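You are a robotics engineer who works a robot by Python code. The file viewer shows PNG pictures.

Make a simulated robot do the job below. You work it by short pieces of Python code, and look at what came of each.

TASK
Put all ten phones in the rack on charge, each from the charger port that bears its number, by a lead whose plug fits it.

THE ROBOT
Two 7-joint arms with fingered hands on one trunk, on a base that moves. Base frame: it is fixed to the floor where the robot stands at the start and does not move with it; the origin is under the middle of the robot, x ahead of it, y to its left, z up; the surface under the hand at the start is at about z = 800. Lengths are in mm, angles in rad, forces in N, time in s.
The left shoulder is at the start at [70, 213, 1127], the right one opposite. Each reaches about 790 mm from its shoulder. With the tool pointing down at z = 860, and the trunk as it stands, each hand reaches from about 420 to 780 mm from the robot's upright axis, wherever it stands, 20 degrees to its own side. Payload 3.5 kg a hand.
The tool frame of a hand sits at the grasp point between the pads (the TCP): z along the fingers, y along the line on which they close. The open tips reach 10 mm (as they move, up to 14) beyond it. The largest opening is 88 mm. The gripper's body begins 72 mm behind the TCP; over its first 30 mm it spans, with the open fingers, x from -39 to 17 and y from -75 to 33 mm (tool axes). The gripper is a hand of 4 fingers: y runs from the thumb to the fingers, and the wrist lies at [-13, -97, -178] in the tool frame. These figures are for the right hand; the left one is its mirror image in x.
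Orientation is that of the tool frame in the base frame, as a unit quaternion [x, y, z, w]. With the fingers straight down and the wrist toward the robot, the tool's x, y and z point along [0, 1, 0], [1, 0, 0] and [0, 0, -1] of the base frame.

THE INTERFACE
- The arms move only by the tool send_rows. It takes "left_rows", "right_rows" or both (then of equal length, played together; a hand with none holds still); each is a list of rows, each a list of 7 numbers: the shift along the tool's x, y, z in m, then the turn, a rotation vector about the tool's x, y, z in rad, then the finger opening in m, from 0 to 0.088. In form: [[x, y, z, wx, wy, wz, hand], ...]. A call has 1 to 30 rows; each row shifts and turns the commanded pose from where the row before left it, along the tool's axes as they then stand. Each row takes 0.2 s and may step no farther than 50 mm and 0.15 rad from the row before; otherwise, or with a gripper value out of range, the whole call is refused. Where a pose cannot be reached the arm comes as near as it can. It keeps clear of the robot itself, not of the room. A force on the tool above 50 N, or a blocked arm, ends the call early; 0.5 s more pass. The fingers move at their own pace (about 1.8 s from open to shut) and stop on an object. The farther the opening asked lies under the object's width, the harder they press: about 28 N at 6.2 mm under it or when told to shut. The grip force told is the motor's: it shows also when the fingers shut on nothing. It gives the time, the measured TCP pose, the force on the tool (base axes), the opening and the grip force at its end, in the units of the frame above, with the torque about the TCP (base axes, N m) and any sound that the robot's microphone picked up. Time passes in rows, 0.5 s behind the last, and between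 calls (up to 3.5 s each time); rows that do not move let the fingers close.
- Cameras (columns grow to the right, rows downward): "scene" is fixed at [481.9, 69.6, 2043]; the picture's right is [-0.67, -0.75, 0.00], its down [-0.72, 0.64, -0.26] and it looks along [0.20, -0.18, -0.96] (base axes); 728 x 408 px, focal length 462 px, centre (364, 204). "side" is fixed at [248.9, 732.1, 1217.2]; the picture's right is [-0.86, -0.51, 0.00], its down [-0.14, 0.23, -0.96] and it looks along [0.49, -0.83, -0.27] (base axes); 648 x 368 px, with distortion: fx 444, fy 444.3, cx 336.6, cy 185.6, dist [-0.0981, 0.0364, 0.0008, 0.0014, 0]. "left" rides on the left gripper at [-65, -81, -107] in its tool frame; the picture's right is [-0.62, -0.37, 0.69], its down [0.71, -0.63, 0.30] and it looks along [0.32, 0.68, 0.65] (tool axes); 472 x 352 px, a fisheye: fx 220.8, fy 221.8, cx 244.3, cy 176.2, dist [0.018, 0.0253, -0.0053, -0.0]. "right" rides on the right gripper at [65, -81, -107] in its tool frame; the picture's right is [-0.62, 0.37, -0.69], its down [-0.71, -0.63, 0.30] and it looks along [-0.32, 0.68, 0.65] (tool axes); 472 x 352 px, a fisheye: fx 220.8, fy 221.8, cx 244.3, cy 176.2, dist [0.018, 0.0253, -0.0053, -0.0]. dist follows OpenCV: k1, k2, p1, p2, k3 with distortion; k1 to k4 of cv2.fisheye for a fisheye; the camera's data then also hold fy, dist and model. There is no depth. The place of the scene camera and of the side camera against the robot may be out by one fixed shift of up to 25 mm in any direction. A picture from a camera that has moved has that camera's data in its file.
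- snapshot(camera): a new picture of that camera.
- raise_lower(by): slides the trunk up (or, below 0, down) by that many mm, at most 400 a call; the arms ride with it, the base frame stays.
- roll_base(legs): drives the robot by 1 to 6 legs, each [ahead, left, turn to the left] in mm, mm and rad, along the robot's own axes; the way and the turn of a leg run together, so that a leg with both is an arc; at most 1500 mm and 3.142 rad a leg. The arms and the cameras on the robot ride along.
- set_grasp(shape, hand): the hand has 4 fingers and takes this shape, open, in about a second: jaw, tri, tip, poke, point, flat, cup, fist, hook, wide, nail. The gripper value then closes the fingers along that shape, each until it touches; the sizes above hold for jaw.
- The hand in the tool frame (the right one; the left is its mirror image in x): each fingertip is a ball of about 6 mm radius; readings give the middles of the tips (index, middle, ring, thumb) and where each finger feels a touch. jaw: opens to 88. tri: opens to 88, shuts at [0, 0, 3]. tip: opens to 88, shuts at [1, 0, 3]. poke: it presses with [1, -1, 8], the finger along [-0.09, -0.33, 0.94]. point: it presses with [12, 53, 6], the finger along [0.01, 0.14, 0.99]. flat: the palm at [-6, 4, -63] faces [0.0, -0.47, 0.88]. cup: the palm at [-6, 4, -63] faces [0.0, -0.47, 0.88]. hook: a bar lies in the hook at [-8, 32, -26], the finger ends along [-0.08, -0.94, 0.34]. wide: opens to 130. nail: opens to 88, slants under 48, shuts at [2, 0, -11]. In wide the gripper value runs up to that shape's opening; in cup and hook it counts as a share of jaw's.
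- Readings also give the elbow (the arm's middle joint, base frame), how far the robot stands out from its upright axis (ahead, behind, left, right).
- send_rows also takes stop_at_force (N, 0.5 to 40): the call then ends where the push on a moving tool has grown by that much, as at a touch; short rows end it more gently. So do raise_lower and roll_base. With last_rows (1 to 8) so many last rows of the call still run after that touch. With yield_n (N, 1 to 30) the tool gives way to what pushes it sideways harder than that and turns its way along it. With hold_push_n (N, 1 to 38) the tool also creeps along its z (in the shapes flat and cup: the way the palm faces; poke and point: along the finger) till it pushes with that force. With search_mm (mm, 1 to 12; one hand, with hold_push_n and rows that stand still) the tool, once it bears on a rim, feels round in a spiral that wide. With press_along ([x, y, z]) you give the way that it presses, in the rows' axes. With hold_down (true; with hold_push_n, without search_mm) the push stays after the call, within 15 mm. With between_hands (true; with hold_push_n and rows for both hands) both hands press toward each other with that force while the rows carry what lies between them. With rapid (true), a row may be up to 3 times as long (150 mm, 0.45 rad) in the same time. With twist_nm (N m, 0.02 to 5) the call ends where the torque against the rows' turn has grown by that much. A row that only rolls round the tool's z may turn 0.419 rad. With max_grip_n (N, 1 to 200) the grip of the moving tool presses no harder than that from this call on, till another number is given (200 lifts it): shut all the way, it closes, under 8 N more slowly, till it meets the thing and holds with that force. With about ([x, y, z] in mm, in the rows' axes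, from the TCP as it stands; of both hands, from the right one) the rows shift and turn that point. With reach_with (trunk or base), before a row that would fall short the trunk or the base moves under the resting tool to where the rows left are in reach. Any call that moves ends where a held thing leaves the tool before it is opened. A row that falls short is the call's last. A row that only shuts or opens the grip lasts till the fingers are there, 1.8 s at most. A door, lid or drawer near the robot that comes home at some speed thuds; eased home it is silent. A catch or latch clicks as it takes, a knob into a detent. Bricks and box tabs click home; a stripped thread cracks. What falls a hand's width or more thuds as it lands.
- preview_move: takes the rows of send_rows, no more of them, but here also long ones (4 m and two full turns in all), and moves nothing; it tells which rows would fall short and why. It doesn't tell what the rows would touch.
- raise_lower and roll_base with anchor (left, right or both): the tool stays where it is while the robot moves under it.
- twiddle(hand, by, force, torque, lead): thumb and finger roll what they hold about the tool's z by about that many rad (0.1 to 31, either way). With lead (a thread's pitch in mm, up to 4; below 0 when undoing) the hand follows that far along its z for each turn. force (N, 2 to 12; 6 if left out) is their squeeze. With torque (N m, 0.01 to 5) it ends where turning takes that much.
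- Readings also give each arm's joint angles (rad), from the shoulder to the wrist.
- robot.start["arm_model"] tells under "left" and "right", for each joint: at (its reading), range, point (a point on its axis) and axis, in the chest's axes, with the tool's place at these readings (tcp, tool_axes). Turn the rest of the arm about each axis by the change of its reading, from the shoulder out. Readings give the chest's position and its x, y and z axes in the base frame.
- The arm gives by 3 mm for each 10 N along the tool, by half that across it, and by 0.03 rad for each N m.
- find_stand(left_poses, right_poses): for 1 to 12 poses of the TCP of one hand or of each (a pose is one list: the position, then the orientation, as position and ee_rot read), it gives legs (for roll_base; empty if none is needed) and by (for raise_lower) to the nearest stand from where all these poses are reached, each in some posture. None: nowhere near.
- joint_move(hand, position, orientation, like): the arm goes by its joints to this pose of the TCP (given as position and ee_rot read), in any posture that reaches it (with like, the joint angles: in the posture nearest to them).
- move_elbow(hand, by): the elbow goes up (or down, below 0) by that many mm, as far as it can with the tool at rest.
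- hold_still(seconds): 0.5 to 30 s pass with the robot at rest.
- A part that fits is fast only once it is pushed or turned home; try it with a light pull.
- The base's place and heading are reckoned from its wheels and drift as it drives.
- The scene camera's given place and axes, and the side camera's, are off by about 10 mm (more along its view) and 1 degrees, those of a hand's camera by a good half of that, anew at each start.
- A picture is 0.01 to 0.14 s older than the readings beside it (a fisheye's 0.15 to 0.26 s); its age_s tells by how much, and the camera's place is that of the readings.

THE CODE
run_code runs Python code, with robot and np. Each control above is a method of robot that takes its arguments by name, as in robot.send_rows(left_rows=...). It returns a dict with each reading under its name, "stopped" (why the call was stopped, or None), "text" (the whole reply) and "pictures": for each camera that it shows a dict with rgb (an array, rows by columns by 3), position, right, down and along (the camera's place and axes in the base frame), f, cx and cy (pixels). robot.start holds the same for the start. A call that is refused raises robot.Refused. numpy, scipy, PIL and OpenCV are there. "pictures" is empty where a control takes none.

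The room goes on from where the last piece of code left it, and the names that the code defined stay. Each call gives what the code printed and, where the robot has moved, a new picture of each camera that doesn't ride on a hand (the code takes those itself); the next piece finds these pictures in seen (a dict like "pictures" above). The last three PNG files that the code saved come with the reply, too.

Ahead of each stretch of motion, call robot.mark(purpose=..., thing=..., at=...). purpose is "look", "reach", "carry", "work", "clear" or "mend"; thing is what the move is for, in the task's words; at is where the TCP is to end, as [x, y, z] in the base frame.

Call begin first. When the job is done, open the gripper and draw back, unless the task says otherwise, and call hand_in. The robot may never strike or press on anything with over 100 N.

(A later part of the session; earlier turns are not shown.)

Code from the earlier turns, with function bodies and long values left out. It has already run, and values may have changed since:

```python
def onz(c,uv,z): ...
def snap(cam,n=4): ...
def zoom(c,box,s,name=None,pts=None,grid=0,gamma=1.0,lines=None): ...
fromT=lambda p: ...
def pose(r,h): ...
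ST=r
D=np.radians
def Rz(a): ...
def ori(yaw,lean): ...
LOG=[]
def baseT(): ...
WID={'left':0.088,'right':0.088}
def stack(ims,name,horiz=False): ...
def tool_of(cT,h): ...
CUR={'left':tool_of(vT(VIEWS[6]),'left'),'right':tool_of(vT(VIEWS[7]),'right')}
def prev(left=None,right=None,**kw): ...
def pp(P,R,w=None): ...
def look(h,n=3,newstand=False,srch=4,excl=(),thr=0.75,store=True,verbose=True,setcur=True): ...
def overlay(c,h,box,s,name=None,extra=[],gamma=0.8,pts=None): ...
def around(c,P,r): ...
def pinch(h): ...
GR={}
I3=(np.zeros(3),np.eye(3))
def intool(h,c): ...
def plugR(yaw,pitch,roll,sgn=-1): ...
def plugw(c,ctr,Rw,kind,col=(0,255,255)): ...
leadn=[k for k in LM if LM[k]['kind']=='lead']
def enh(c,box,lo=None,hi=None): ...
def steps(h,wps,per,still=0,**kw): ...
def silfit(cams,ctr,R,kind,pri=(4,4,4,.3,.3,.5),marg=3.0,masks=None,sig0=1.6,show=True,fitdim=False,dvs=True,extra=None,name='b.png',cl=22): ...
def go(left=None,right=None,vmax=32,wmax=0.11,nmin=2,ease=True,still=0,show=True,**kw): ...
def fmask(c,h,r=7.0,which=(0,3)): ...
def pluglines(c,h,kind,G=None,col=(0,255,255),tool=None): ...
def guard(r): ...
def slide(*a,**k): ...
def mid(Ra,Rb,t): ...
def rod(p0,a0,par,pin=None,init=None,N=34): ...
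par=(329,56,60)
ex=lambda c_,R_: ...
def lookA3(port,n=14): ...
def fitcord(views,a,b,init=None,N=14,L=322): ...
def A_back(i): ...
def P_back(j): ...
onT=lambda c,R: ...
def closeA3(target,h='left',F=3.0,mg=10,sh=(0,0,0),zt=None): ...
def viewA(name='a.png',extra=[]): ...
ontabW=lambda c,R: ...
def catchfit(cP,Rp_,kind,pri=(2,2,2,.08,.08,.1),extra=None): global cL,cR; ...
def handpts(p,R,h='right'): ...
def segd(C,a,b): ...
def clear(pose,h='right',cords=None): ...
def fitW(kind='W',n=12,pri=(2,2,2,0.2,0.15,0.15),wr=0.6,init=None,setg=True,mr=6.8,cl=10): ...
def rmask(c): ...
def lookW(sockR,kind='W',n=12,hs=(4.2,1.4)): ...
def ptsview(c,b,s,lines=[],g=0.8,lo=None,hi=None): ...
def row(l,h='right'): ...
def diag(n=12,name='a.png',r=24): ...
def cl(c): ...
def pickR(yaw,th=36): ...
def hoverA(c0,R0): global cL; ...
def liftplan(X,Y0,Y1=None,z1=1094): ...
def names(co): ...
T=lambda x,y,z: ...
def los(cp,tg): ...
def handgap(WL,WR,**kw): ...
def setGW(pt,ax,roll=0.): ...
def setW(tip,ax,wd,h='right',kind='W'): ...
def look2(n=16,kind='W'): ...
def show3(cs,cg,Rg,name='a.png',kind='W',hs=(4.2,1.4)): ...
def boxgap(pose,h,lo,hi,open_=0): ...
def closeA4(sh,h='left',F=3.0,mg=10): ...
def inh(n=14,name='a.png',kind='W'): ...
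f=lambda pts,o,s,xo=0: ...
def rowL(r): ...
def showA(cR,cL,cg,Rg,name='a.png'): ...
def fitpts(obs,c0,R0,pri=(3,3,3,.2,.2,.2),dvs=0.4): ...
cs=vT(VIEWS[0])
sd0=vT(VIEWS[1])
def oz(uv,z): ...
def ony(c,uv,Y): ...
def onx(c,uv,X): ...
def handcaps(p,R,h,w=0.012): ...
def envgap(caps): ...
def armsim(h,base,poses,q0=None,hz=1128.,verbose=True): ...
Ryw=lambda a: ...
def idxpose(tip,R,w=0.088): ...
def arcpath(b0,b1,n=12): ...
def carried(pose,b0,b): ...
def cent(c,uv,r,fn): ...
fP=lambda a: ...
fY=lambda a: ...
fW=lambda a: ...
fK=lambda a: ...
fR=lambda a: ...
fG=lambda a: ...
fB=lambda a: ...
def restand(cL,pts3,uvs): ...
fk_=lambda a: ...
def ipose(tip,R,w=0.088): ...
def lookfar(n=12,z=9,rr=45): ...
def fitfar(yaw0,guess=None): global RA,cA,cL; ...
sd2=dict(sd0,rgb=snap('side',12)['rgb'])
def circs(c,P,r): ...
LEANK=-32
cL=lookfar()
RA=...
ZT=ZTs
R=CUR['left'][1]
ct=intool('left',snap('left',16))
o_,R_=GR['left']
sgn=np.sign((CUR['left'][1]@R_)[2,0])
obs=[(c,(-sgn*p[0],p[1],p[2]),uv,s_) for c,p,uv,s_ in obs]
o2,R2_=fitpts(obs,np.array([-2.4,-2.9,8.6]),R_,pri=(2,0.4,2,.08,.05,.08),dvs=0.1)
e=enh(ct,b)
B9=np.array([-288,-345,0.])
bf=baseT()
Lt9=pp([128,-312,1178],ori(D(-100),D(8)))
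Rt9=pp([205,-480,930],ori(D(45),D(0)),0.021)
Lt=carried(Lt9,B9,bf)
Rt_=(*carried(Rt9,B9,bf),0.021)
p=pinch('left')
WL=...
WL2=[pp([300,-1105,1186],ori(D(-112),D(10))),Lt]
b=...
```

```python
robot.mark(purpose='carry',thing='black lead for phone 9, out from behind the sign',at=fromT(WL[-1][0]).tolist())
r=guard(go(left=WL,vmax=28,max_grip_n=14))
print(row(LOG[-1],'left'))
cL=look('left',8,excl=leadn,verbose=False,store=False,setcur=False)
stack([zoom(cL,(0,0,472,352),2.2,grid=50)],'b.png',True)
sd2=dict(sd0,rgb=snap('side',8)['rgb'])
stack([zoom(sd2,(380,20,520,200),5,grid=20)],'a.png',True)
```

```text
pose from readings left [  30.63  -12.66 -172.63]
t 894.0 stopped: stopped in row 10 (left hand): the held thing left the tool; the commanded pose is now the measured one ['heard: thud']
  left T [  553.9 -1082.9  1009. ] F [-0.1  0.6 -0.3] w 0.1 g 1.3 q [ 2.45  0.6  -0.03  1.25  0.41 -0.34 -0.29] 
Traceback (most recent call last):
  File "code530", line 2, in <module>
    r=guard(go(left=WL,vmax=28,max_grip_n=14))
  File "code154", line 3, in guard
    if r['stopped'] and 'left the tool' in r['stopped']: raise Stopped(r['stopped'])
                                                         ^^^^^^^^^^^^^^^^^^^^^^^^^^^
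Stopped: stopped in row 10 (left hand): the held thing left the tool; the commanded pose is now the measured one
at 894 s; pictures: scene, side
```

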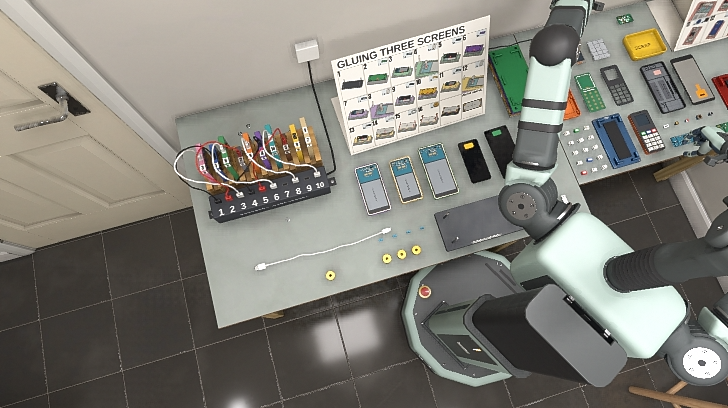

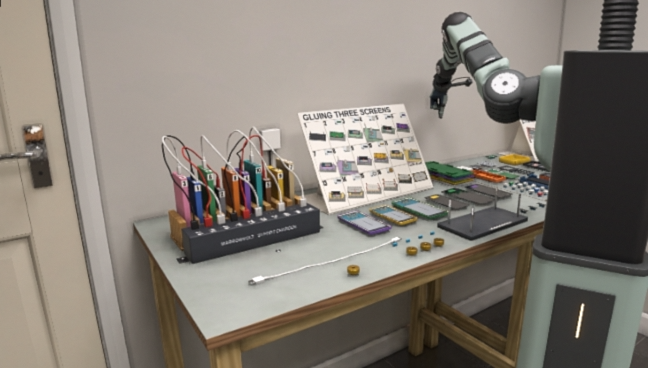

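```python
cL=lookfar(12);CUR['left']=tool_of(cL,'left')
stack([zoom(cL,(0,0,472,352),3,grid=50)],'b.png',True)
cs2=dict(cs,rgb=snap('scene',12)['rgb'])
stack([zoom(cs2,(470,10,600,125),8,grid=10)],'a.png',True)
print(ST['text'])
```

```text
cam-based TCP [  552.9 -1083.1  1008.1] CUR [  552.4 -1083.6  1009.1] index [  556.3 -1085.8  1004.4] thumb [  546.7 -1078.6  1005. ]   894.0 z 1009.0 xy[ 712.5 -910.8] F[-0.1  0.6 -0.3] g  1.3 w  0.1 I[-0.6, 4.2, 3.8] T[0.9, -7.7, 3.0] tcNoneNone
t: 894.0
left_position: [712.5, -910.8, 1009.0]
left_ee_rot: [0.962, 0.274, -0.017, 0.01]
left_contact_force: [0.2, 0.6, -0.3]
left_wrist_torque: [0.0, 0.0, -0.02]
left_width: 0.1
left_grip_force: 1.3
left_shape: tip
left_fingertips: [[-0.6, 4.2, 3.8], [7.2, -2.5, -40.3], [21.6, -5.5, -45.5], [0.9, -7.7, 3.0]]
left_joint angles: [2.45, 0.602, -0.033, 1.253, 0.415, -0.34, -0.288]
left_elbow: [583.6, -559.4, 1297.1]
right_position: [194.2, -899.0, 915.0]
right_ee_rot: [0.935, 0.344, 0.08, -0.035]
right_contact_force: [0.2, 0.5, 0.5]
right_wrist_torque: [0.03, 0.02, -0.02]
right_width: 21.5
right_grip_force: 0.1
right_shape: tip
right_fingertips: [[0.3, 16.3, 4.0], [-7.0, -2.3, -39.6], [-20.6, -6.1, -46.9], [0.1, -17.3, 3.4]]
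right_joint angles: [2.117, 0.026, 0.38, 1.347, -0.154, -0.344, -0.483]
right_elbow: [-9.2, -633.5, 1259.0]
left joints allow a turn about the tool's z of: [1.222, -1.222]
trunk travel left (down, up): [-692.0, 148.0]
robot x, y, heading: [211.0, -303.1, -1.599]
stands out: [652.0, 265.0, 568.0, 270.0]
chest position: [212.3, -305.8, 1130.0]
chest axes: [[-0.0274, -0.9996, -0.0043], [0.9996, -0.0274, -0.0027], [0.0026, -0.0044, 1.0]]
heard: thud
stopped in row 10 (left hand): the held thing left the tool; the commanded pose is now the measured one
at 894 s; pictures: b.png, a.png
```

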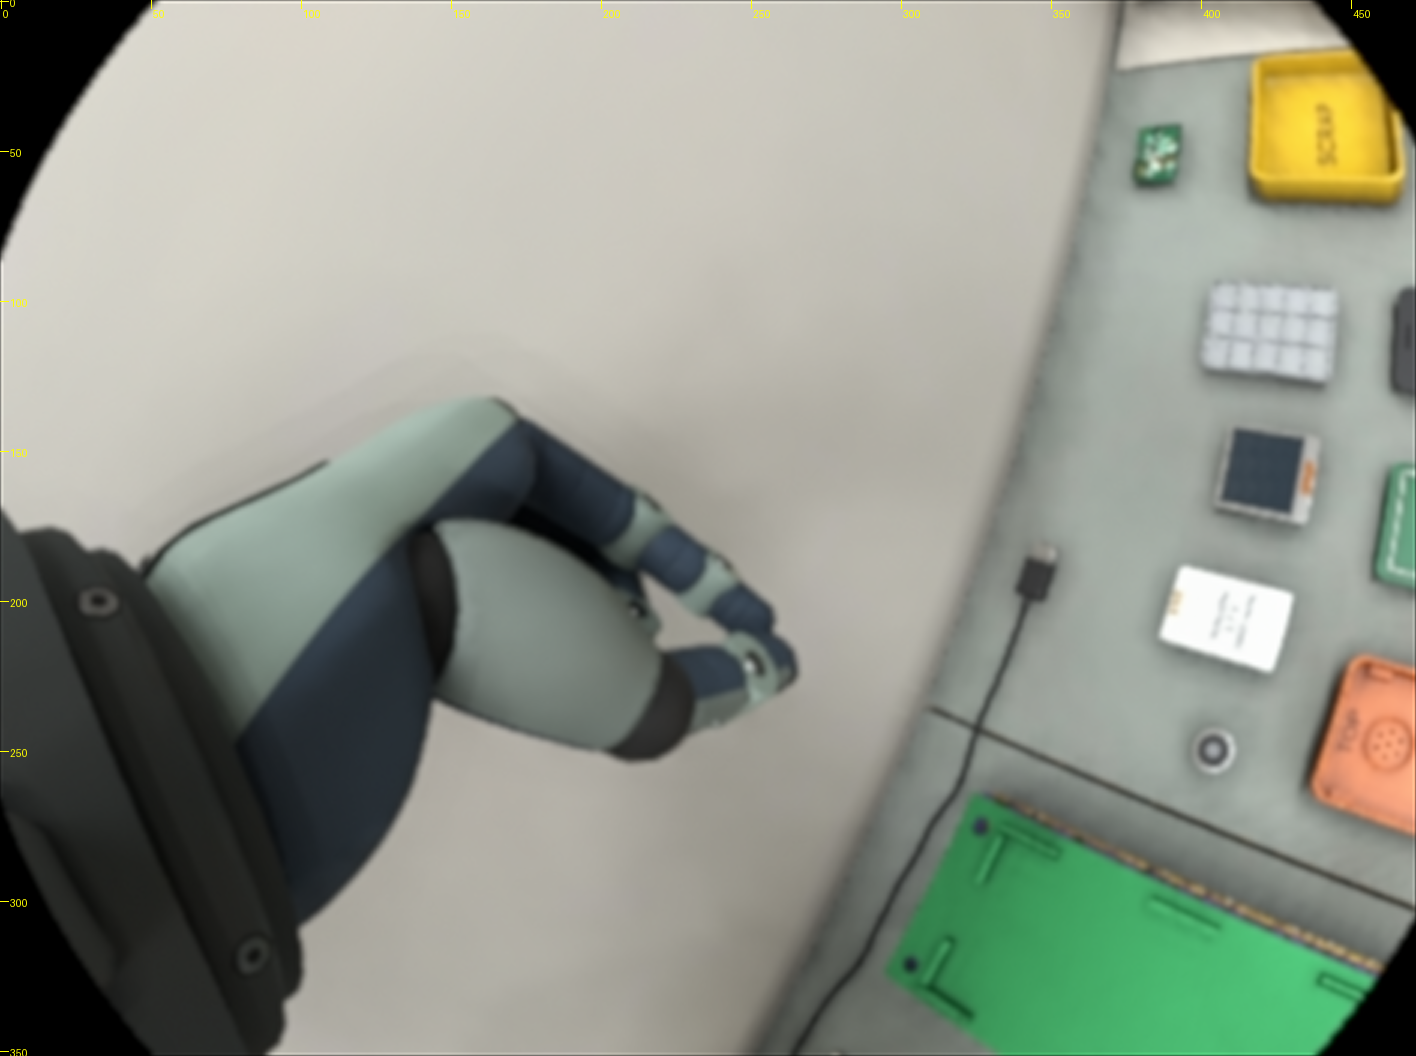

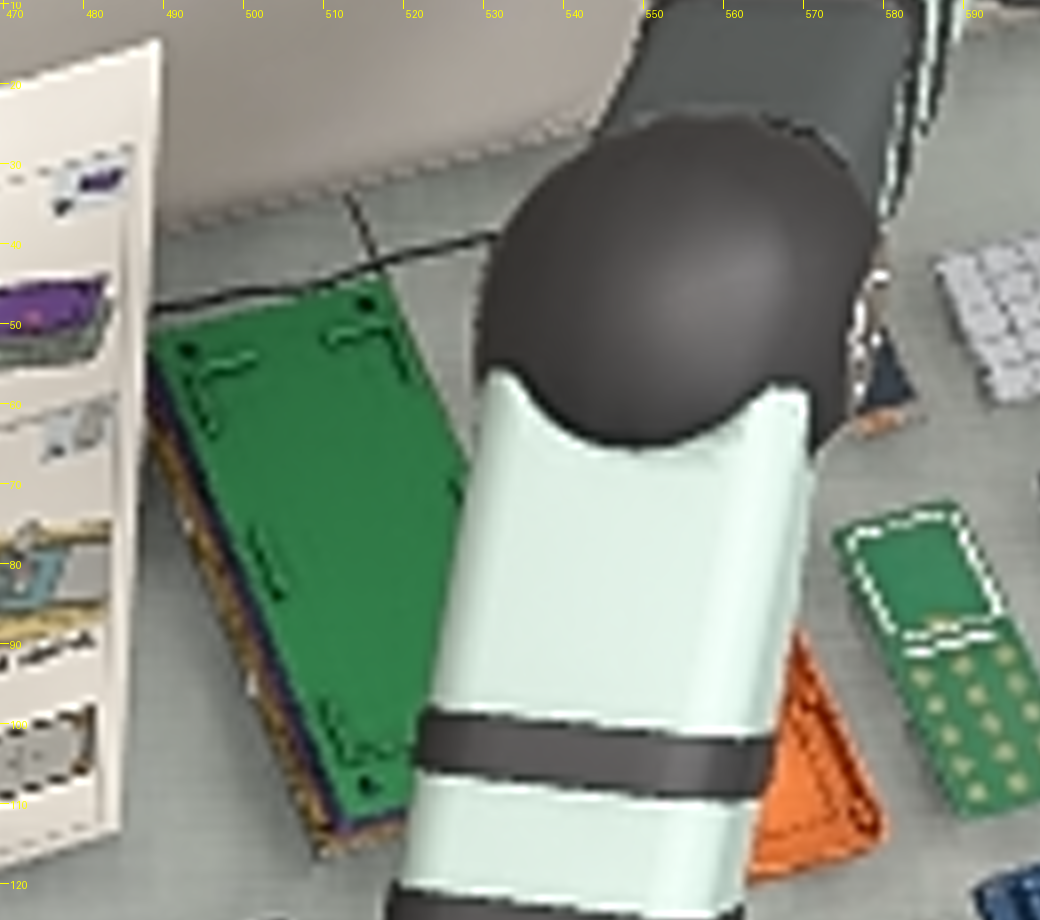

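```python
for i,l in enumerate(LOG):
    if l['left_position'][2]<816 and l.get('left_touch'):
        p,R=pose(l,'left');tc=l['left_touch'];zz=lambda v:None if v is None else round(float((p+R@np.array(v))[2]),1)
        print(row(l,'left'),'| z: I',zz(l['left_fingertips'][0]),'T',zz(l['left_fingertips'][3]),'tc',zz(tc[0]),zz(tc[3]),'zaxis',R[2].round(2))
        if i+1<len(LOG) and LOG[i+1]['left_position'][2]>816: print('     next',row(LOG[i+1],'left'))
```

```text
13.6 z  809.6 xy[810.1 193.9] F[ 0.3 -0.3  1.4] g  8.3 w  9.2 I[0.1, 10.4, 4.3] T[-0.1, -12.6, 2.9] tc[-1.3, 8.1, 4.7][-0.7, -9.0, 2.7] | z: I 806.1 T 807.1 tc 805.0 807.0 zaxis [ 0.55  0.   -0.84]
     next    14.5 z  821.0 xy[810.5 192.3] F[-0.7 -0.2 -0.5] g  6.6 w 13.2 I[-1.4, 11.1, 2.7] T[0.0, -13.2, 1.9] tc[-1.1, 6.5, 3.1][-1.5, -9.0, 1.6]
  155.1 z  810.3 xy[722.6 265.3] F[ 0.3 -0.2  1.1] g  7.3 w 10.3 I[-1.0, 8.8, 3.8] T[-0.2, -12.7, 2.3] tc[-1.0, 7.2, 3.8][-0.1, -9.1, 1.7] | z: I 806.7 T 808.3 tc 806.7 808.9 zaxis [ 0.61  0.   -0.79]
     next   155.9 z  823.2 xy[721.9 264.3] F[ 0.5 -0.3  0.1] g  7.0 w 10.3 I[0.5, 10.2, 4.3] T[-0.6, -14.6, 3.1] tc[0.0, 7.8, 4.4][0.7, -8.6, 1.8]
  239.9 z  810.0 xy[762.1 249.9] F[-0.3 -0.1  0.4] g  6.9 w 11.2 I[-0.8, 9.9, 4.0] T[-0.5, -14.0, 1.6] tc[-1.5, 6.9, 4.0][-1.1, -8.7, 2.4] | z: I 806.3 T 808.4 tc 805.9 807.4 zaxis [ 0.59 -0.   -0.81]
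     next   240.7 z  823.5 xy[761.7 249.6] F[ 0.4  0.  -0.5] g  6.2 w 11.4 I[-0.8, 9.9, 4.0] T[-1.6, -14.4, 2.8] tc[-1.5, 6.7, 4.0][-1.5, -9.6, 2.8]
  322.4 z  809.8 xy[734.6 261.6] F[-0.   0.   0.2] g 18.0 w  4.0 I[-0.4, 6.3, 2.7] T[0.8, -7.3, 2.8] tc[-0.7, 4.8, 2.8][-0.2, -3.2, 1.4] | z: I 808.5 T 809.6 tc 808.1 809.1 zaxis [ 0.94 -0.01 -0.35]
     next   324.4 z  855.6 xy[733.  252.2] F[ 0.2  0.5 -1. ] g 17.8 w  4.0 I[-0.4, 6.3, 2.7] T[0.3, -6.7, 1.8] tc[-1.0, 5.1, 3.0][-0.3, -3.2, 1.6]
  469.9 z  809.1 xy[776.7 202.2] F[-0.1 -0.2  0.8] g  6.5 w 12.0 I[0.2, 11.2, 3.6] T[-0.5, -12.5, 2.1] tc[0.4, 7.7, 3.7][-0.3, -8.8, 1.8] | z: I 806.3 T 807.1 tc 806.3 807.5 zaxis [ 0.59  0.   -0.81]
     next   471.0 z  823.7 xy[775.9 203.7] F[-0.5  0.4  0. ] g  6.7 w 12.3 I[0.2, 11.2, 3.6] T[-0.5, -12.5, 2.1] tc[0.3, 9.0, 2.6][-0.1, -7.9, 1.5]
  472.7 z  811.7 xy[777.7 204.4] F[ 0.1  0.2 -0.4] g  7.2 w 12.3 I[0.2, 11.2, 3.6] T[-0.5, -12.5, 2.1] tc[-0.3, 7.9, 3.0][0.0, -8.9, 1.7] | z: I 808.9 T 809.7 tc 809.1 810.3 zaxis [ 0.59  0.   -0.81]
  475.2 z  809.2 xy[777.2 204.5] F[-0.1  0.1  1.2] g  0.1 w 17.7 I[0.1, 14.3, 2.9] T[1.0, -15.8, 2.4] tc[-2.2, 17.4, 10.4]None | z: I 806.9 T 807.8 tc 799.5 None zaxis [ 0.59  0.   -0.81]
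  476.5 z  810.2 xy[777.2 205.8] F[ 0.8 -1.1  4. ] g  0.0 w 17.7 I[0.0, 16.0, 4.3] T[0.0, -14.7, 2.7] tcNone[-2.1, -17.7, 9.9] | z: I 807.5 T 807.3 tc None 800.1 zaxis [ 0.59  0.05 -0.81]
  478.4 z  808.4 xy[776.3 206. ] F[-0.4 -0.2  2.8] g 15.1 w 11.3 I[-0.9, 10.1, 3.9] T[0.6, -11.9, 1.9] tc[-1.9, 8.9, 5.0][1.2, -9.4, 1.8] | z: I 805.3 T 806.6 tc 803.7 807.2 zaxis [ 0.59  0.05 -0.81]
     next   479.6 z  828.5 xy[775.  202.9] F[-0.2 -0.5  0.4] g  7.0 w  8.4 I[-2.1, 11.4, 4.2] T[-1.9, -13.9, 3.5] tc[-1.4, 7.0, 4.2][-1.7, -9.5, 3.5]
  542.5 z  811.4 xy[ 436.2 -557.5] F[-0.7  0.7  0.3] g  0.1 w 16.6 I[-0.1, 14.6, 3.1] T[0.3, -14.4, 1.9] tcNone[-0.8, -21.6, 3.2] | z: I 809.0 T 809.5 tc None 807.7 zaxis [ 0.47  0.02 -0.88]
  544.0 z  810.6 xy[ 435.7 -556.1] F[ 0.1 -1.1 -0.2] g  0.0 w 18.7 I[-0.1, 14.6, 3.1] T[-0.1, -17.4, 2.2] tcNone[-2.7, -20.7, 8.0] | z: I 808.2 T 808.2 tc None 801.8 zaxis [ 0.47  0.02 -0.88]
  545.5 z  815.6 xy[ 433.9 -555.6] F[-0.2  0.4  3.3] g 14.8 w 11.8 I[-0.9, 9.3, 2.5] T[2.6, -7.3, 0.4] tc[-0.8, 9.7, 9.3][1.3, -4.2, 2.0] | z: I 813.2 T 816.3 tc 807.3 814.3 zaxis [ 0.48  0.03 -0.88]
     next   546.7 z  826.1 xy[ 433.  -557.1] F[ 0.3  0.1 -0.4] g  3.1 w  0.1 I[-0.9, 6.2, 3.9] T[0.3, -5.2, 2.5] tcNoneNone
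  549.2 z  810.3 xy[ 434.2 -555.8] F[-0.6  0.1 -0.1] g  0.0 w 21.6 I[-0.2, 15.7, 3.2] T[-0.1, -17.4, 1.6] tcNone[-1.1, -25.6, 0.1] | z: I 808.1 T 808.1 tc None 808.6 zaxis [ 0.49  0.04 -0.87]
  552.1 z  812.2 xy[ 433.7 -556.2] F[0.4 0.5 3. ] g 15.2 w 11.7 I[-5.8, 10.1, 3.4] T[3.4, -10.5, 2.2] tc[-5.7, 8.7, 4.7][0.6, -6.7, 2.1] | z: I 806.8 T 811.5 tc 805.7 810.4 zaxis [ 0.49  0.04 -0.87]
     next   553.6 z  821.0 xy[ 434.2 -554.8] F[-0.2  0.4 -0.7] g  3.5 w 10.8 I[0.0, 11.8, 2.4] T[-1.0, -11.6, 3.4] tc[-1.4, 9.1, 3.6][-1.2, -7.9, 2.4]
  645.3 z  810.5 xy[851.7 196.1] F[-0.3  0.3  0.4] g  0.1 w 16.9 I[-0.1, 15.5, 3.2] T[0.1, -15.9, 2.8] tcNone[-2.8, -18.2, 10.2] | z: I 808.2 T 807.9 tc None 800.2 zaxis [ 0.59  0.02 -0.81]
  647.8 z  811.2 xy[853.5 195.4] F[-0.2 -0.2  2.7] g 10.5 w 10.1 I[0.0, 10.7, 3.0] T[1.0, -12.2, 2.0] tc[-0.4, 9.5, 5.7][0.7, -9.2, 2.6] | z: I 809.1 T 809.8 tc 806.6 809.3 zaxis [ 0.59  0.03 -0.81]
     next   651.4 z 1098.4 xy[809.8 115. ] F[-0.1 -0.1 -0.1] g  7.0 w  9.1 I[-1.2, 10.9, 3.9] T[1.0, -12.2, 2.0] tc[-1.1, 8.1, 4.4][-0.5, -8.3, 3.0]
  717.1 z  810.3 xy[881.1 178.2] F[-0.5 -1.9  2.3] g  0.0 w 17.9 I[0.1, 15.2, 2.7] T[1.0, -14.4, 1.6] tcNone[-1.9, -17.9, 9.8] | z: I 808.6 T 809.2 tc None 800.8 zaxis [ 0.59  0.02 -0.81]
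  718.8 z  809.7 xy[881.3 180.2] F[-0.5 -1.   2.9] g 10.4 w 12.6 I[-1.1, 10.0, 2.7] T[1.0, -13.6, 1.7] tc[-0.6, 6.6, 4.2][1.4, -10.0, 2.8] | z: I 807.1 T 808.6 tc 806.1 808.0 zaxis [ 0.59  0.02 -0.81]
     next   722.0 z 1097.9 xy[831.   99.4] F[-0.1  0.1 -0.3] g  6.8 w 12.2 I[-0.4, 10.7, 3.4] T[0.2, -13.7, 1.6] tc[-1.3, 6.3, 3.5][-1.5, -10.1, 2.0]
  798.6 z  810.9 xy[888.  169.6] F[ 0.2 -1.3  3.3] g  9.6 w 10.8 I[-0.6, 8.7, 3.0] T[1.5, -14.2, 1.5] tc[-2.3, 8.3, 4.3][-0.3, -10.0, 1.9] | z: I 808.4 T 810.2 tc 806.3 808.9 zaxis [ 0.59  0.03 -0.81]
     next   801.7 z 1097.5 xy[832.   98.1] F[-0.5 -0.  -0.1] g  6.8 w 10.6 I[-0.6, 8.7, 3.0] T[0.6, -13.7, 3.9] tc[0.0, 6.0, 2.7][1.2, -10.4, 3.2]
  889.7 z  811.0 xy[ 695.7 -919.8] F[0.1 0.3 1.2] g  0.1 w 22.4 I[-0.4, 16.8, 2.9] T[0.0, -17.5, 2.0] tcNone[5.0, -19.0, 8.8] | z: I 809.2 T 808.8 tc None 800.4 zaxis [-0.52  0.03 -0.85]
  891.6 z  810.7 xy[ 694.9 -921.4] F[-0.7  0.5  2.5] g  9.8 w 10.9 I[-0.6, 9.1, 2.4] T[-1.7, -15.3, 2.0] tc[0.1, 4.9, 3.6][-0.1, -11.1, 4.3] | z: I 809.2 T 809.5 tc 807.7 806.8 zaxis [-0.53  0.03 -0.85]
     next   894.0 z 1009.0 xy[ 712.5 -910.8] F[-0.1  0.6 -0.3] g  1.3 w  0.1 I[-0.6, 4.2, 3.8] T[0.9, -7.7, 3.0] tcNoneNone
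at 894 s; pictures: none, as the robot has not moved
```

```python
c0=np.ravel(onz(cL,(345,191.5),805));c0[2]=ZT+3.6
cA,RA=silfit([(cL,1.0)],c0,plugR(0,0,0,-1),'A',extra=lambda c,R:[(c[2]-ZT-3.6)/0.1],pri=(3,3,3,.15,.01,.01),cl=18,dvs=0.02)
print('yaw',np.degrees(np.arctan2(RA[0,2],-RA[1,2])).round(1))
print('edge',[np.ravel(onz(cL,uv,800.6)).round() for uv in [(311,235.5),(332,180),(347,130)]],'card',[np.ravel(onz(cL,uv,805)).round() for uv in [(385.7,212),(394.5,188.5),(431,197.5)]],'RR',np.ravel(onz(cL,(325,264),835)).round(),'cord',[np.ravel(onz(cL,uv,802.5)).round() for uv in [(340,208),(333,224),(326,243),(320,262),(303,288),(287,318)]])
b=around(cL,cA,40);e=enh(cL,b);stack([zoom(e,b,9,grid=10),overlay(e,'left',b,9,extra=plugw(cL,cA,RA,'A'))],'a.png',True)
```

```text
ctr [  578.25 -1149.97   804.2 ] axis [-0.03 -1.   -0.  ] width dir [-1.    0.03 -0.  ] 
 q [ 0.    0.05 -1.99] [-1.79 -0.05  0.07] sd [0.1  0.17 0.17] [1.09 0.56 0.57] dim [ 7.2 15.1 19.2] px [ 0. -0.] cost 29.7
yaw -1.8
edge [array([  608., -1072.,   801.]), array([  608., -1165.,   801.]), array([  609., -1255.,   801.])] card [array([  510., -1140.,   805.]), array([  507., -1174.,   805.]), array([  455., -1174.,   805.])] RR [  554. -1048.   835.] cord [array([  578., -1127.,   802.]), array([  580., -1101.,   802.]), array([  579., -1071.,   802.]), array([  575., -1042.,   802.]), array([ 582., -994.,  802.]), array([ 583., -937.,  802.])]
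at 894 s; pictures: b.png, a.png
```

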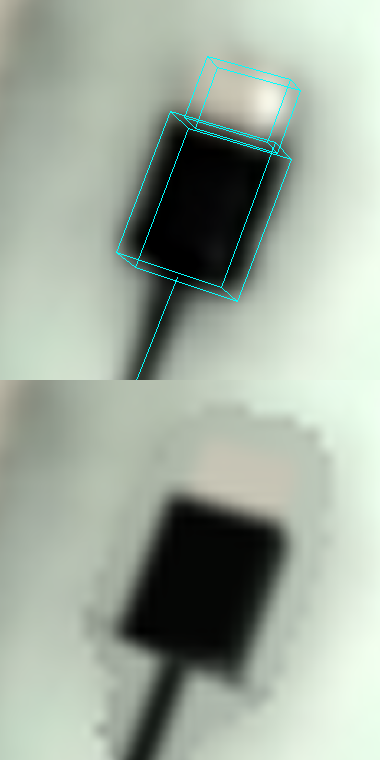

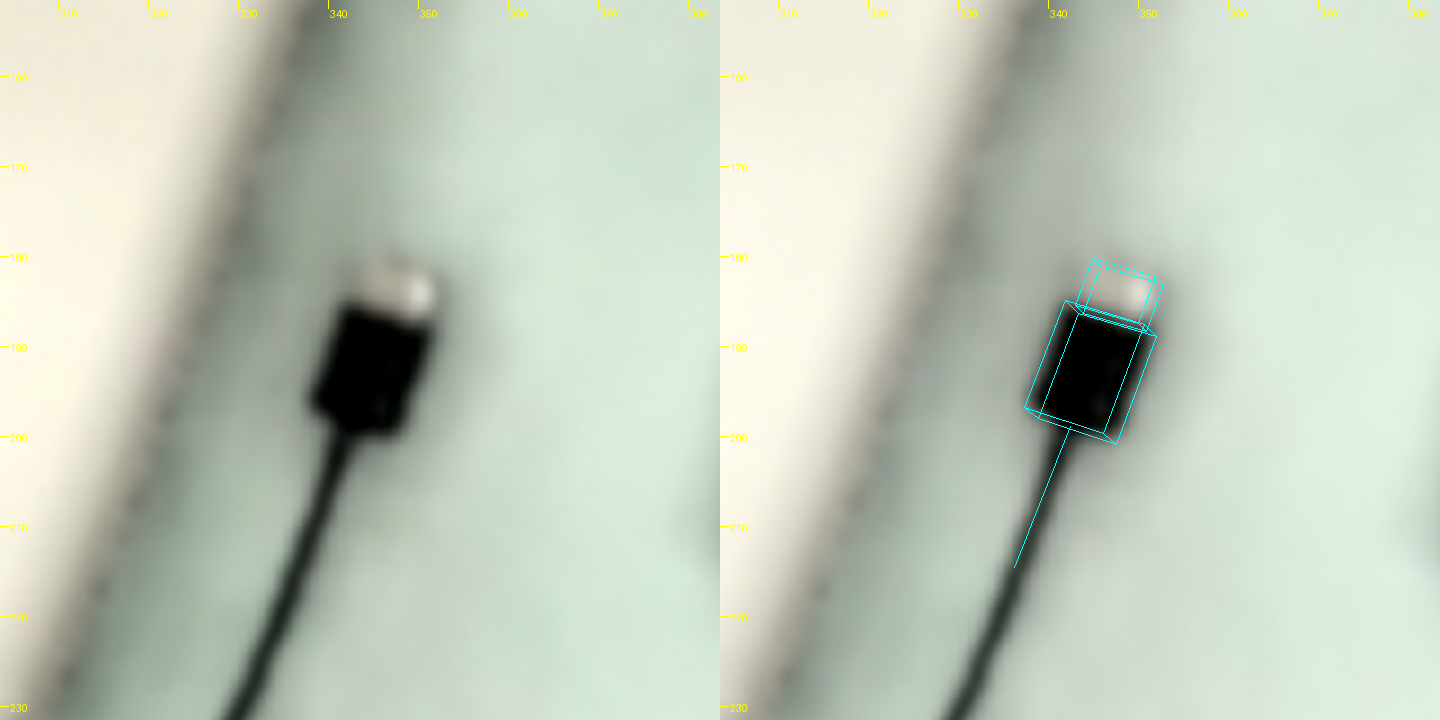

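```python
XW=613.;LEANK=-34
Rk=ori(0,D(LEANK));p,R=CUR['left']
W1=pp([553,-1125,900],mid(R,Rk,0.75),0.056);W2=pp([560,-1146,826],Rk,0.056)
for P_ in (W1,W2,pp([561,-1146,807],Rk,0.056)): print(envgap(handcaps(P_[0],P_[1],'left',P_[2])))
armsim('left',baseT(),[W1,W2,pp([561,-1146,807],Rk)])
robot.mark(purpose='mend',thing='dropped large plug of the black lead for phone 9',at=fromT(W2[0]-[0,0,18]).tolist())
r=go(left=[W1,W2],still=1)
cL=lookfar();CUR['left']=tool_of(cL,'left')
cA,RA=silfit([(cL,1.0)],cA,RA,'A',extra=lambda c,R:[(c[2]-ZT-3.6)/0.1],pri=(3,3,3,.15,.01,.01),cl=18,dvs=0.02,masks=[fmask(cL,'left',6.8)])
print('yaw',np.degrees(np.arctan2(RA[0,2],-RA[1,2])).round(1),'pinch',pinch('left'))
b=(170,110,340,290);e=enh(cL,b);stack([zoom(e,b,5,grid=20),overlay(e,'left',b,5,extra=plugw(cL,cA,RA,'A'))],'a.png',True)
```

```text
{'wall': (14, 5), 'fr': (88, 10), 'sign': 113, 'tab': 126, 'low': 106}
{'wall': (7, 5), 'fr': (40, 14), 'sign': 116, 'tab': 49, 'low': 32}
{'wall': (6, 5), 'fr': (23, 14), 'sign': 116, 'tab': 30, 'low': 13}
q [2.14 0.77 0.22 1.27 0.32 0.06 0.17] err 0.0 mg 0.82 sign 103 wall 100 zlow 1006 elbow [ 312. -837. 1222.] wrist [  465. -1022.  1055.] reach 505
q [1.82 0.75 0.36 1.11 0.21 0.17 0.36] err 0.0 mg 1.07 sign 90 wall 101 zlow 921 elbow [ 317. -863. 1158.] wrist [  464. -1034.   969.] reach 530
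q [1.75 0.73 0.37 1.06 0.18 0.17 0.37] err 0.0 mg 1.02 sign 85 wall 100 zlow 902 elbow [ 316. -869. 1143.] wrist [  465. -1034.   950.] reach 537
t 896.5 stopped: None []
  left T [  559.6 -1145.9   828.7] F [ 0.1  0.7 -0.2] w 54.6 g 0.1 q [1.86 0.75 0.33 1.15 0.21 0.19 0.38] 
cam-based TCP [  557.8 -1145.3   830.6] CUR [  560.7 -1143.9   829.2] index [  591.9 -1146.4   828.7] thumb [  523.8 -1146.5   828.7]   896.5 z  828.7 xy[ 687.4 -968.8] F[ 0.1  0.7 -0.2] g  0.1 w 54.6 I[0.1, 34.1, 2.4] T[0.2, -34.0, 2.0] tcNoneNone
ctr [  576.58 -1148.84   804.19] axis [-0.02 -1.    0.01] width dir [-1.    0.02 -0.  ] 
 q [-0.01  1.71 -1.08] [ 0.52  0.4  -0.05] sd [0.1  0.11 0.08] [0.61 0.54 0.55] dim [ 7.2 15.1 19.2] px [-0. -0.] cost 112.5
yaw -1.3 pinch [  557.15 -1147.47   827.42]
at 896 s; pictures: scene, side, b.png, a.png
```

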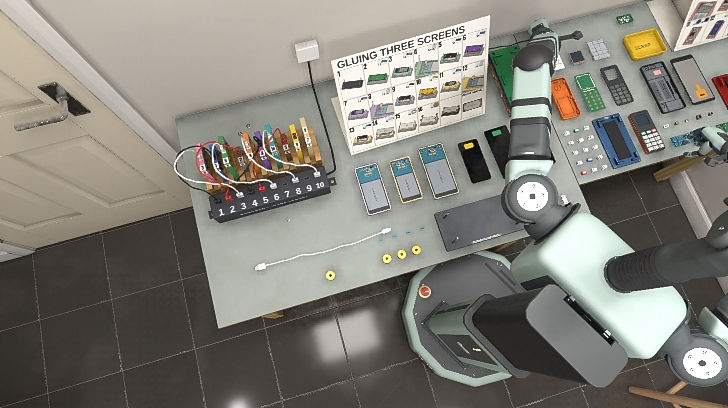

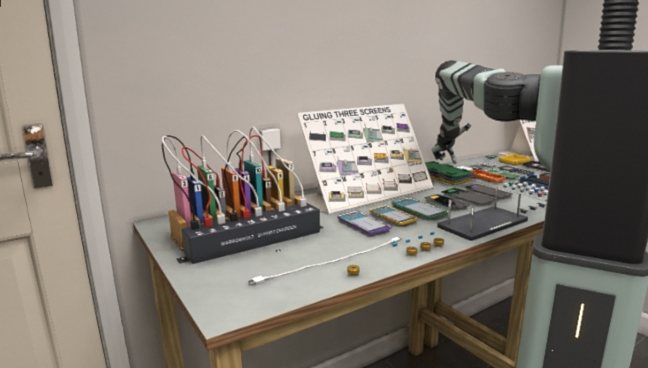

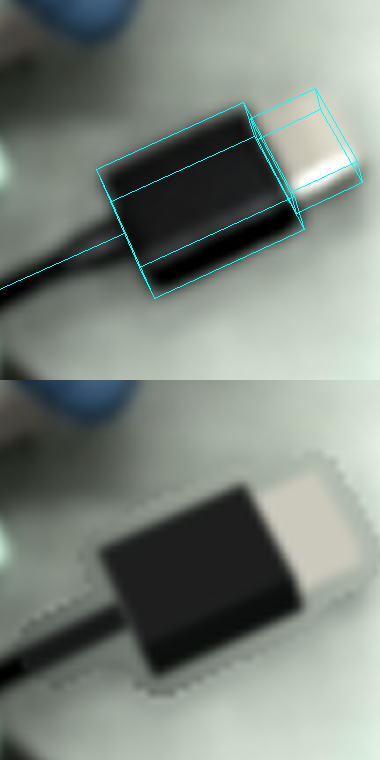

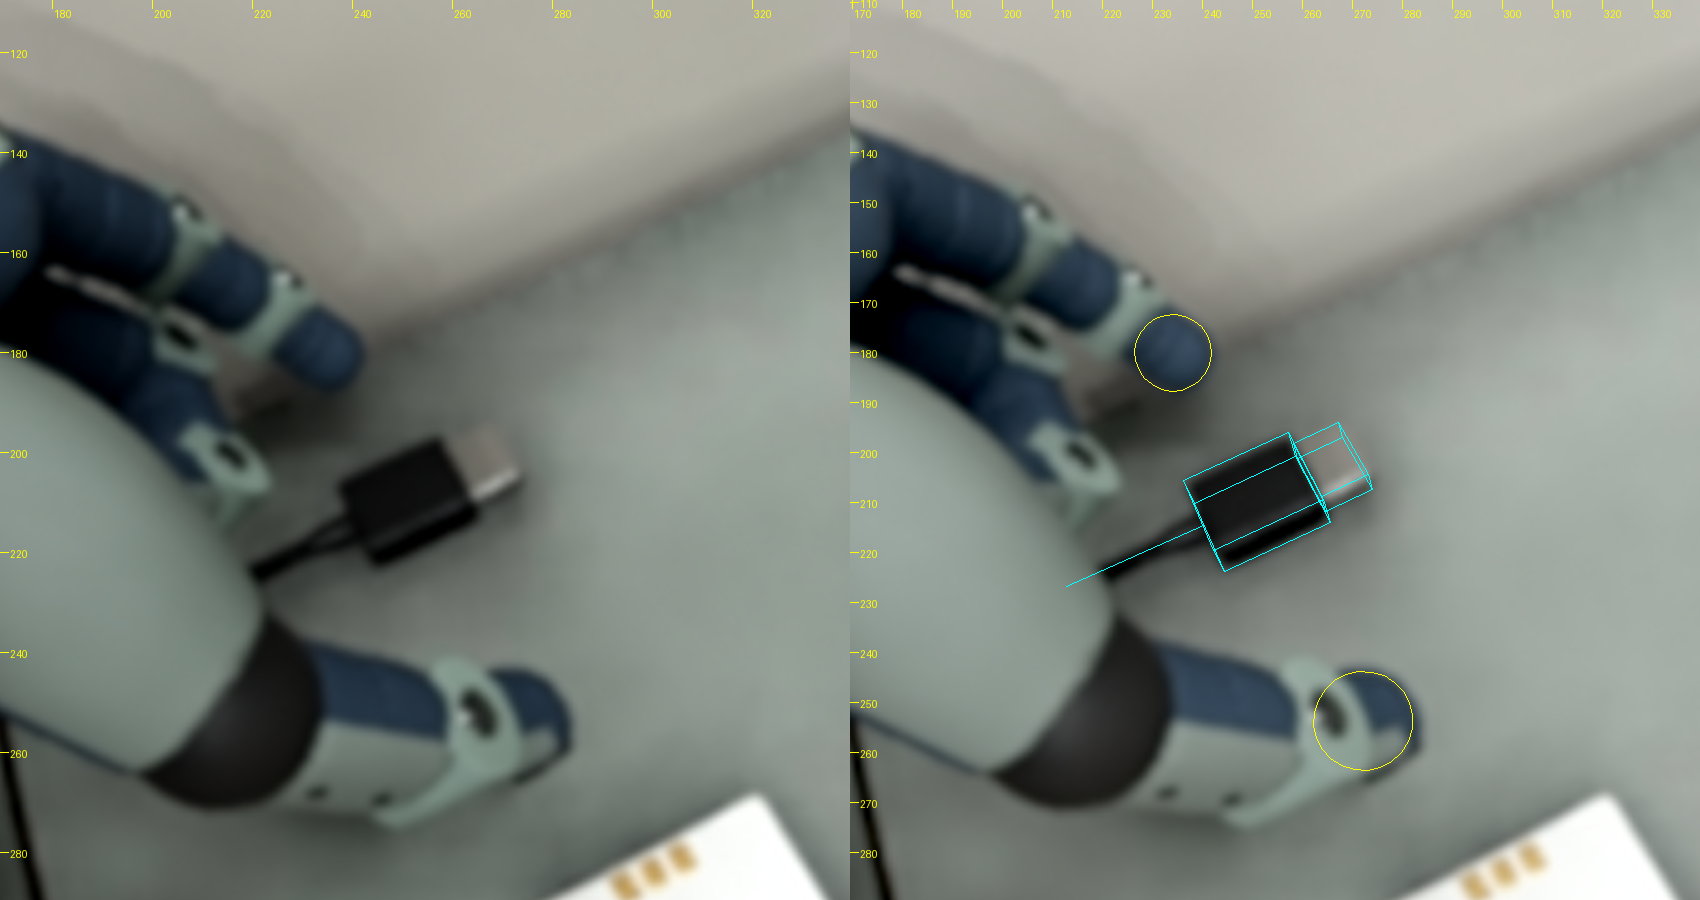

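```python
p,R=CUR['left'];pn=pinch('left')
R1=Ryw(D(1.0))@R
r=steps('left',[pp([559.3,-1146.6,815],R1),pp([559.3,-1146.6,808.3],R1)],[1,2],stop_at_force=2.5)
print(row(LOG[-1],'left'))
R2_=Rz(D(-4))@Ryw(D(2.5))@R;WID['left']=0.021;pn=pinch('left')
r=steps('left',[pp(pn+[-1.5,0.7,0.3],R2_)],[3],still=2)
cL=lookfar();CUR['left']=tool_of(cL,'left')
c0=pinch('left')+[0,-3,0];c0[2]=ZT+3.6
cA,RA=silfit([(cL,1.0)],c0,plugR(D(-6),0,0,-1),'A',extra=lambda c,R:[(c[2]-ZT-3.6)/0.1],pri=(3,3,3,.15,.01,.01),cl=18,dvs=0.02,masks=[fmask(cL,'left',7.5)])
p,R=CUR['left'];print('yaw',np.degrees(np.arctan2(RA[0,2],-RA[1,2])).round(1),'pinch',pinch('left'),'pinch in plug',RA.T@(pinch('left')-cA),'plug axis in tool',R.T@RA[:,2])
b=around(cL,cA,38);e=enh(cL,b);stack([zoom(e,b,8,grid=10),overlay(e,'left',b,8,extra=plugw(cL,cA,RA,'A'))],'a.png',True)
```

```text
t 897.8 stopped None [] cmd [  2.2    0.87 -19.13] read [  1.12   1.29 -16.9 ] F [-0.68  0.2   0.4 ] g 0.1 None
  897.8 z  811.8 xy[ 689.  -968.2] F[-0.7  0.2  0.4] g  0.1 w 54.8 I[0.1, 34.1, 2.4] T[0.2, -34.0, 2.0] tcNoneNone
t 899.3 stopped None [] cmd [-1.27  0.64  0.28] read [-0.72  1.32 -0.6 ] F [ 0.26 -0.08 -0.02] g 0.0 None
cam-based TCP [  559.7 -1142.    811.7] CUR [  558.8 -1143.8   811.7] index [  573.2 -1144.5   808.8] thumb [  544.3 -1141.3   810. ]   899.3 z  811.2 xy[ 689.  -966.7] F[ 0.3 -0.1 -0. ] g  0.0 w 20.3 I[-0.1, 13.7, 2.9] T[1.1, -15.4, 2.1] tcNoneNone
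ctr [  559.12 -1145.42   804.21] axis [-0.17 -0.99 -0.  ] width dir [-0.99  0.17  0.  ] 
 q [ 0.01 -0.18 -1.67] [-3.6  -0.03 -0.09] sd [0.1  0.13 0.06] [0.62 0.55 0.57] dim [ 7.2  15.1  19.21] px [0. 0.] cost 129.1
yaw -9.6 pinch [  558.76 -1144.07   808.57] pinch in plug [ 4.36  0.58 -1.28] plug axis in tool [-0.82 -0.1   0.56]
at 899 s; pictures: scene, side, b.png, a.png
```

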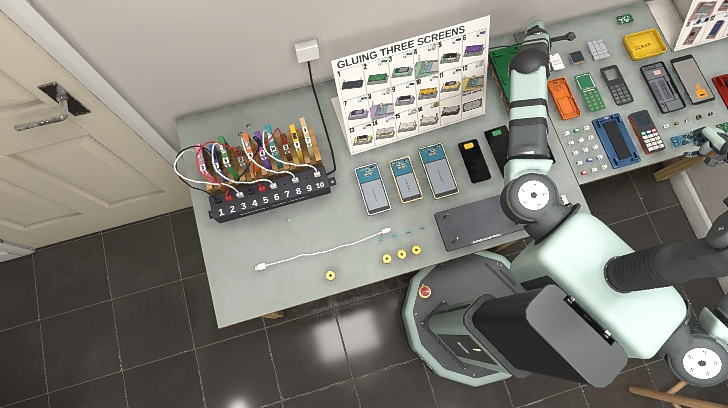

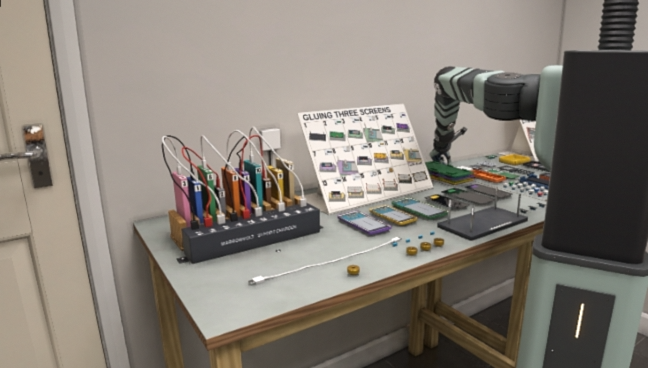

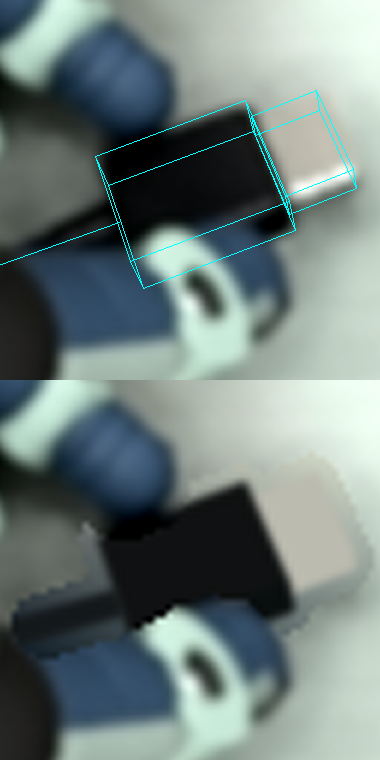

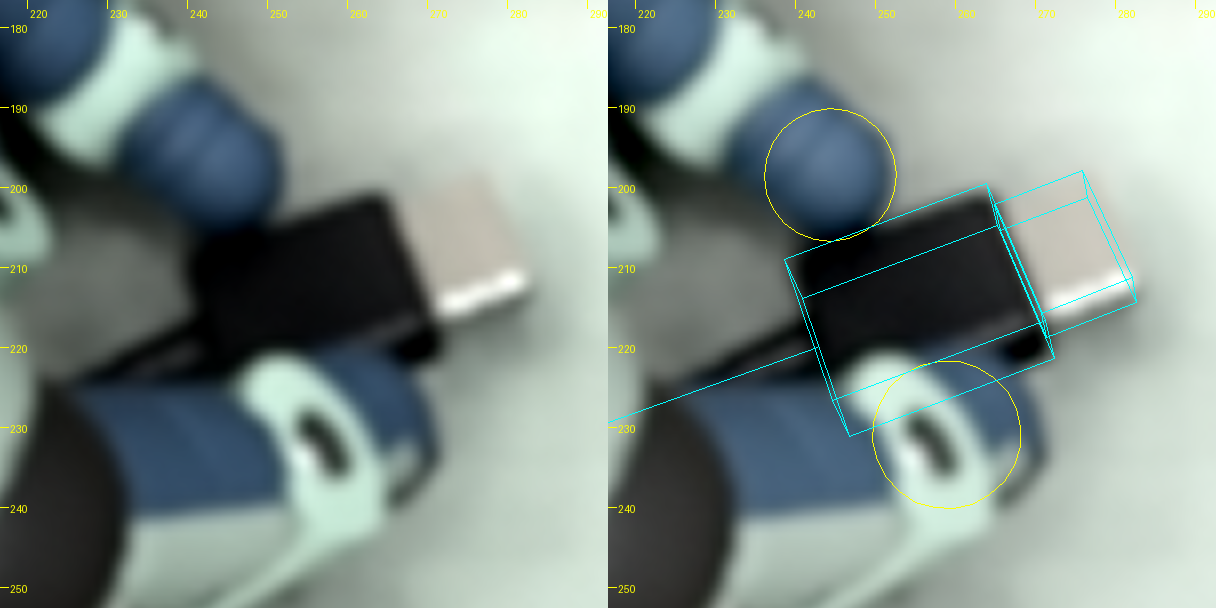

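```python
R=CUR['left'][1]
r=slide('left',5,[0.5,2.4,-1.0],n=2,still=4,Rn=Rz(D(-4.5))@R)
def zs():
    l=LOG[-1];p,R=pose(l,'left');tc=l.get('left_touch') or [None]*4;zz=lambda v:None if v is None else round(float((p+R@np.array(v))[2]),1)
    print(row(l,'left'),'| z: I',zz(l['left_fingertips'][0]),'T',zz(l['left_fingertips'][3]),'tc',[zz(x) for x in tc])
zs()
cL=lookfar();CUR['left']=tool_of(cL,'left')
cA,RA=silfit([(cL,1.0)],cA,RA,'A',extra=lambda c,R:[(c[2]-ZT-3.6)/0.1],pri=(3,3,3,.15,.01,.01),cl=18,dvs=0.02,masks=[fmask(cL,'left',7.5)])
p,R=CUR['left'];print('yaw',np.degrees(np.arctan2(RA[0,2],-RA[1,2])).round(1),'pinch',pinch('left'),'pinch in plug',RA.T@(pinch('left')-cA),'plug axis in tool',R.T@RA[:,2])
b=around(cL,cA,38);e=enh(cL,b);stack([zoom(e,b,8,grid=10),overlay(e,'left',b,8,extra=plugw(cL,cA,RA,'A'))],'a.png',True)
```

```text
t 900.6 stopped: None []
  left T [  562.7 -1142.5   811.1] F [0.  0.1 4.6] w 21.8 g 0.1 q [1.76 0.77 0.31 1.01 0.02 0.02 0.28]  [[4.2, 16.6, 9.2], -, -, -]
moved [ 2.75  0.81 -0.1 ] meanF [0.   0.08 4.62]
  900.6 z  811.1 xy[ 691.8 -967.3] F[0.  0.1 4.6] g  0.1 w 21.8 I[0.0, 16.0, 2.8] T[0.4, -17.8, 2.3] tc[4.2, 16.6, 9.2]None | z: I 808.2 T 809.6 tc [800.5, None, None, None]
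cam-based TCP [  561.  -1141.4   810. ] CUR [  562.5 -1141.2   811.6] index [  576.5 -1145.3   807.1] thumb [  543.2 -1139.8   808.6]   900.6 z  811.1 xy[ 691.8 -967.3] F[0.  0.1 4.6] g  0.1 w 21.8 I[0.0, 16.0, 2.8] T[0.4, -17.8, 2.3] tc[4.2, 16.6, 9.2]None
ctr [  558.2  -1145.69   804.21] axis [-0.23 -0.97 -0.01] width dir [-0.97  0.23  0.  ] 
 q [0.   0.86 0.42] [-3.68 -0.47 -0.05] sd [0.1  0.1  0.07] [0.57 0.54 0.53] dim [ 7.2 15.1 19.2] px [0. 0.] cost 205.2
yaw -13.3 pinch [  559.87 -1143.4    806.93] pinch in plug [ 2.7  -1.09 -2.64] plug axis in tool [-0.82 -0.09  0.57]
at 901 s; pictures: scene, side, b.png, a.png
```

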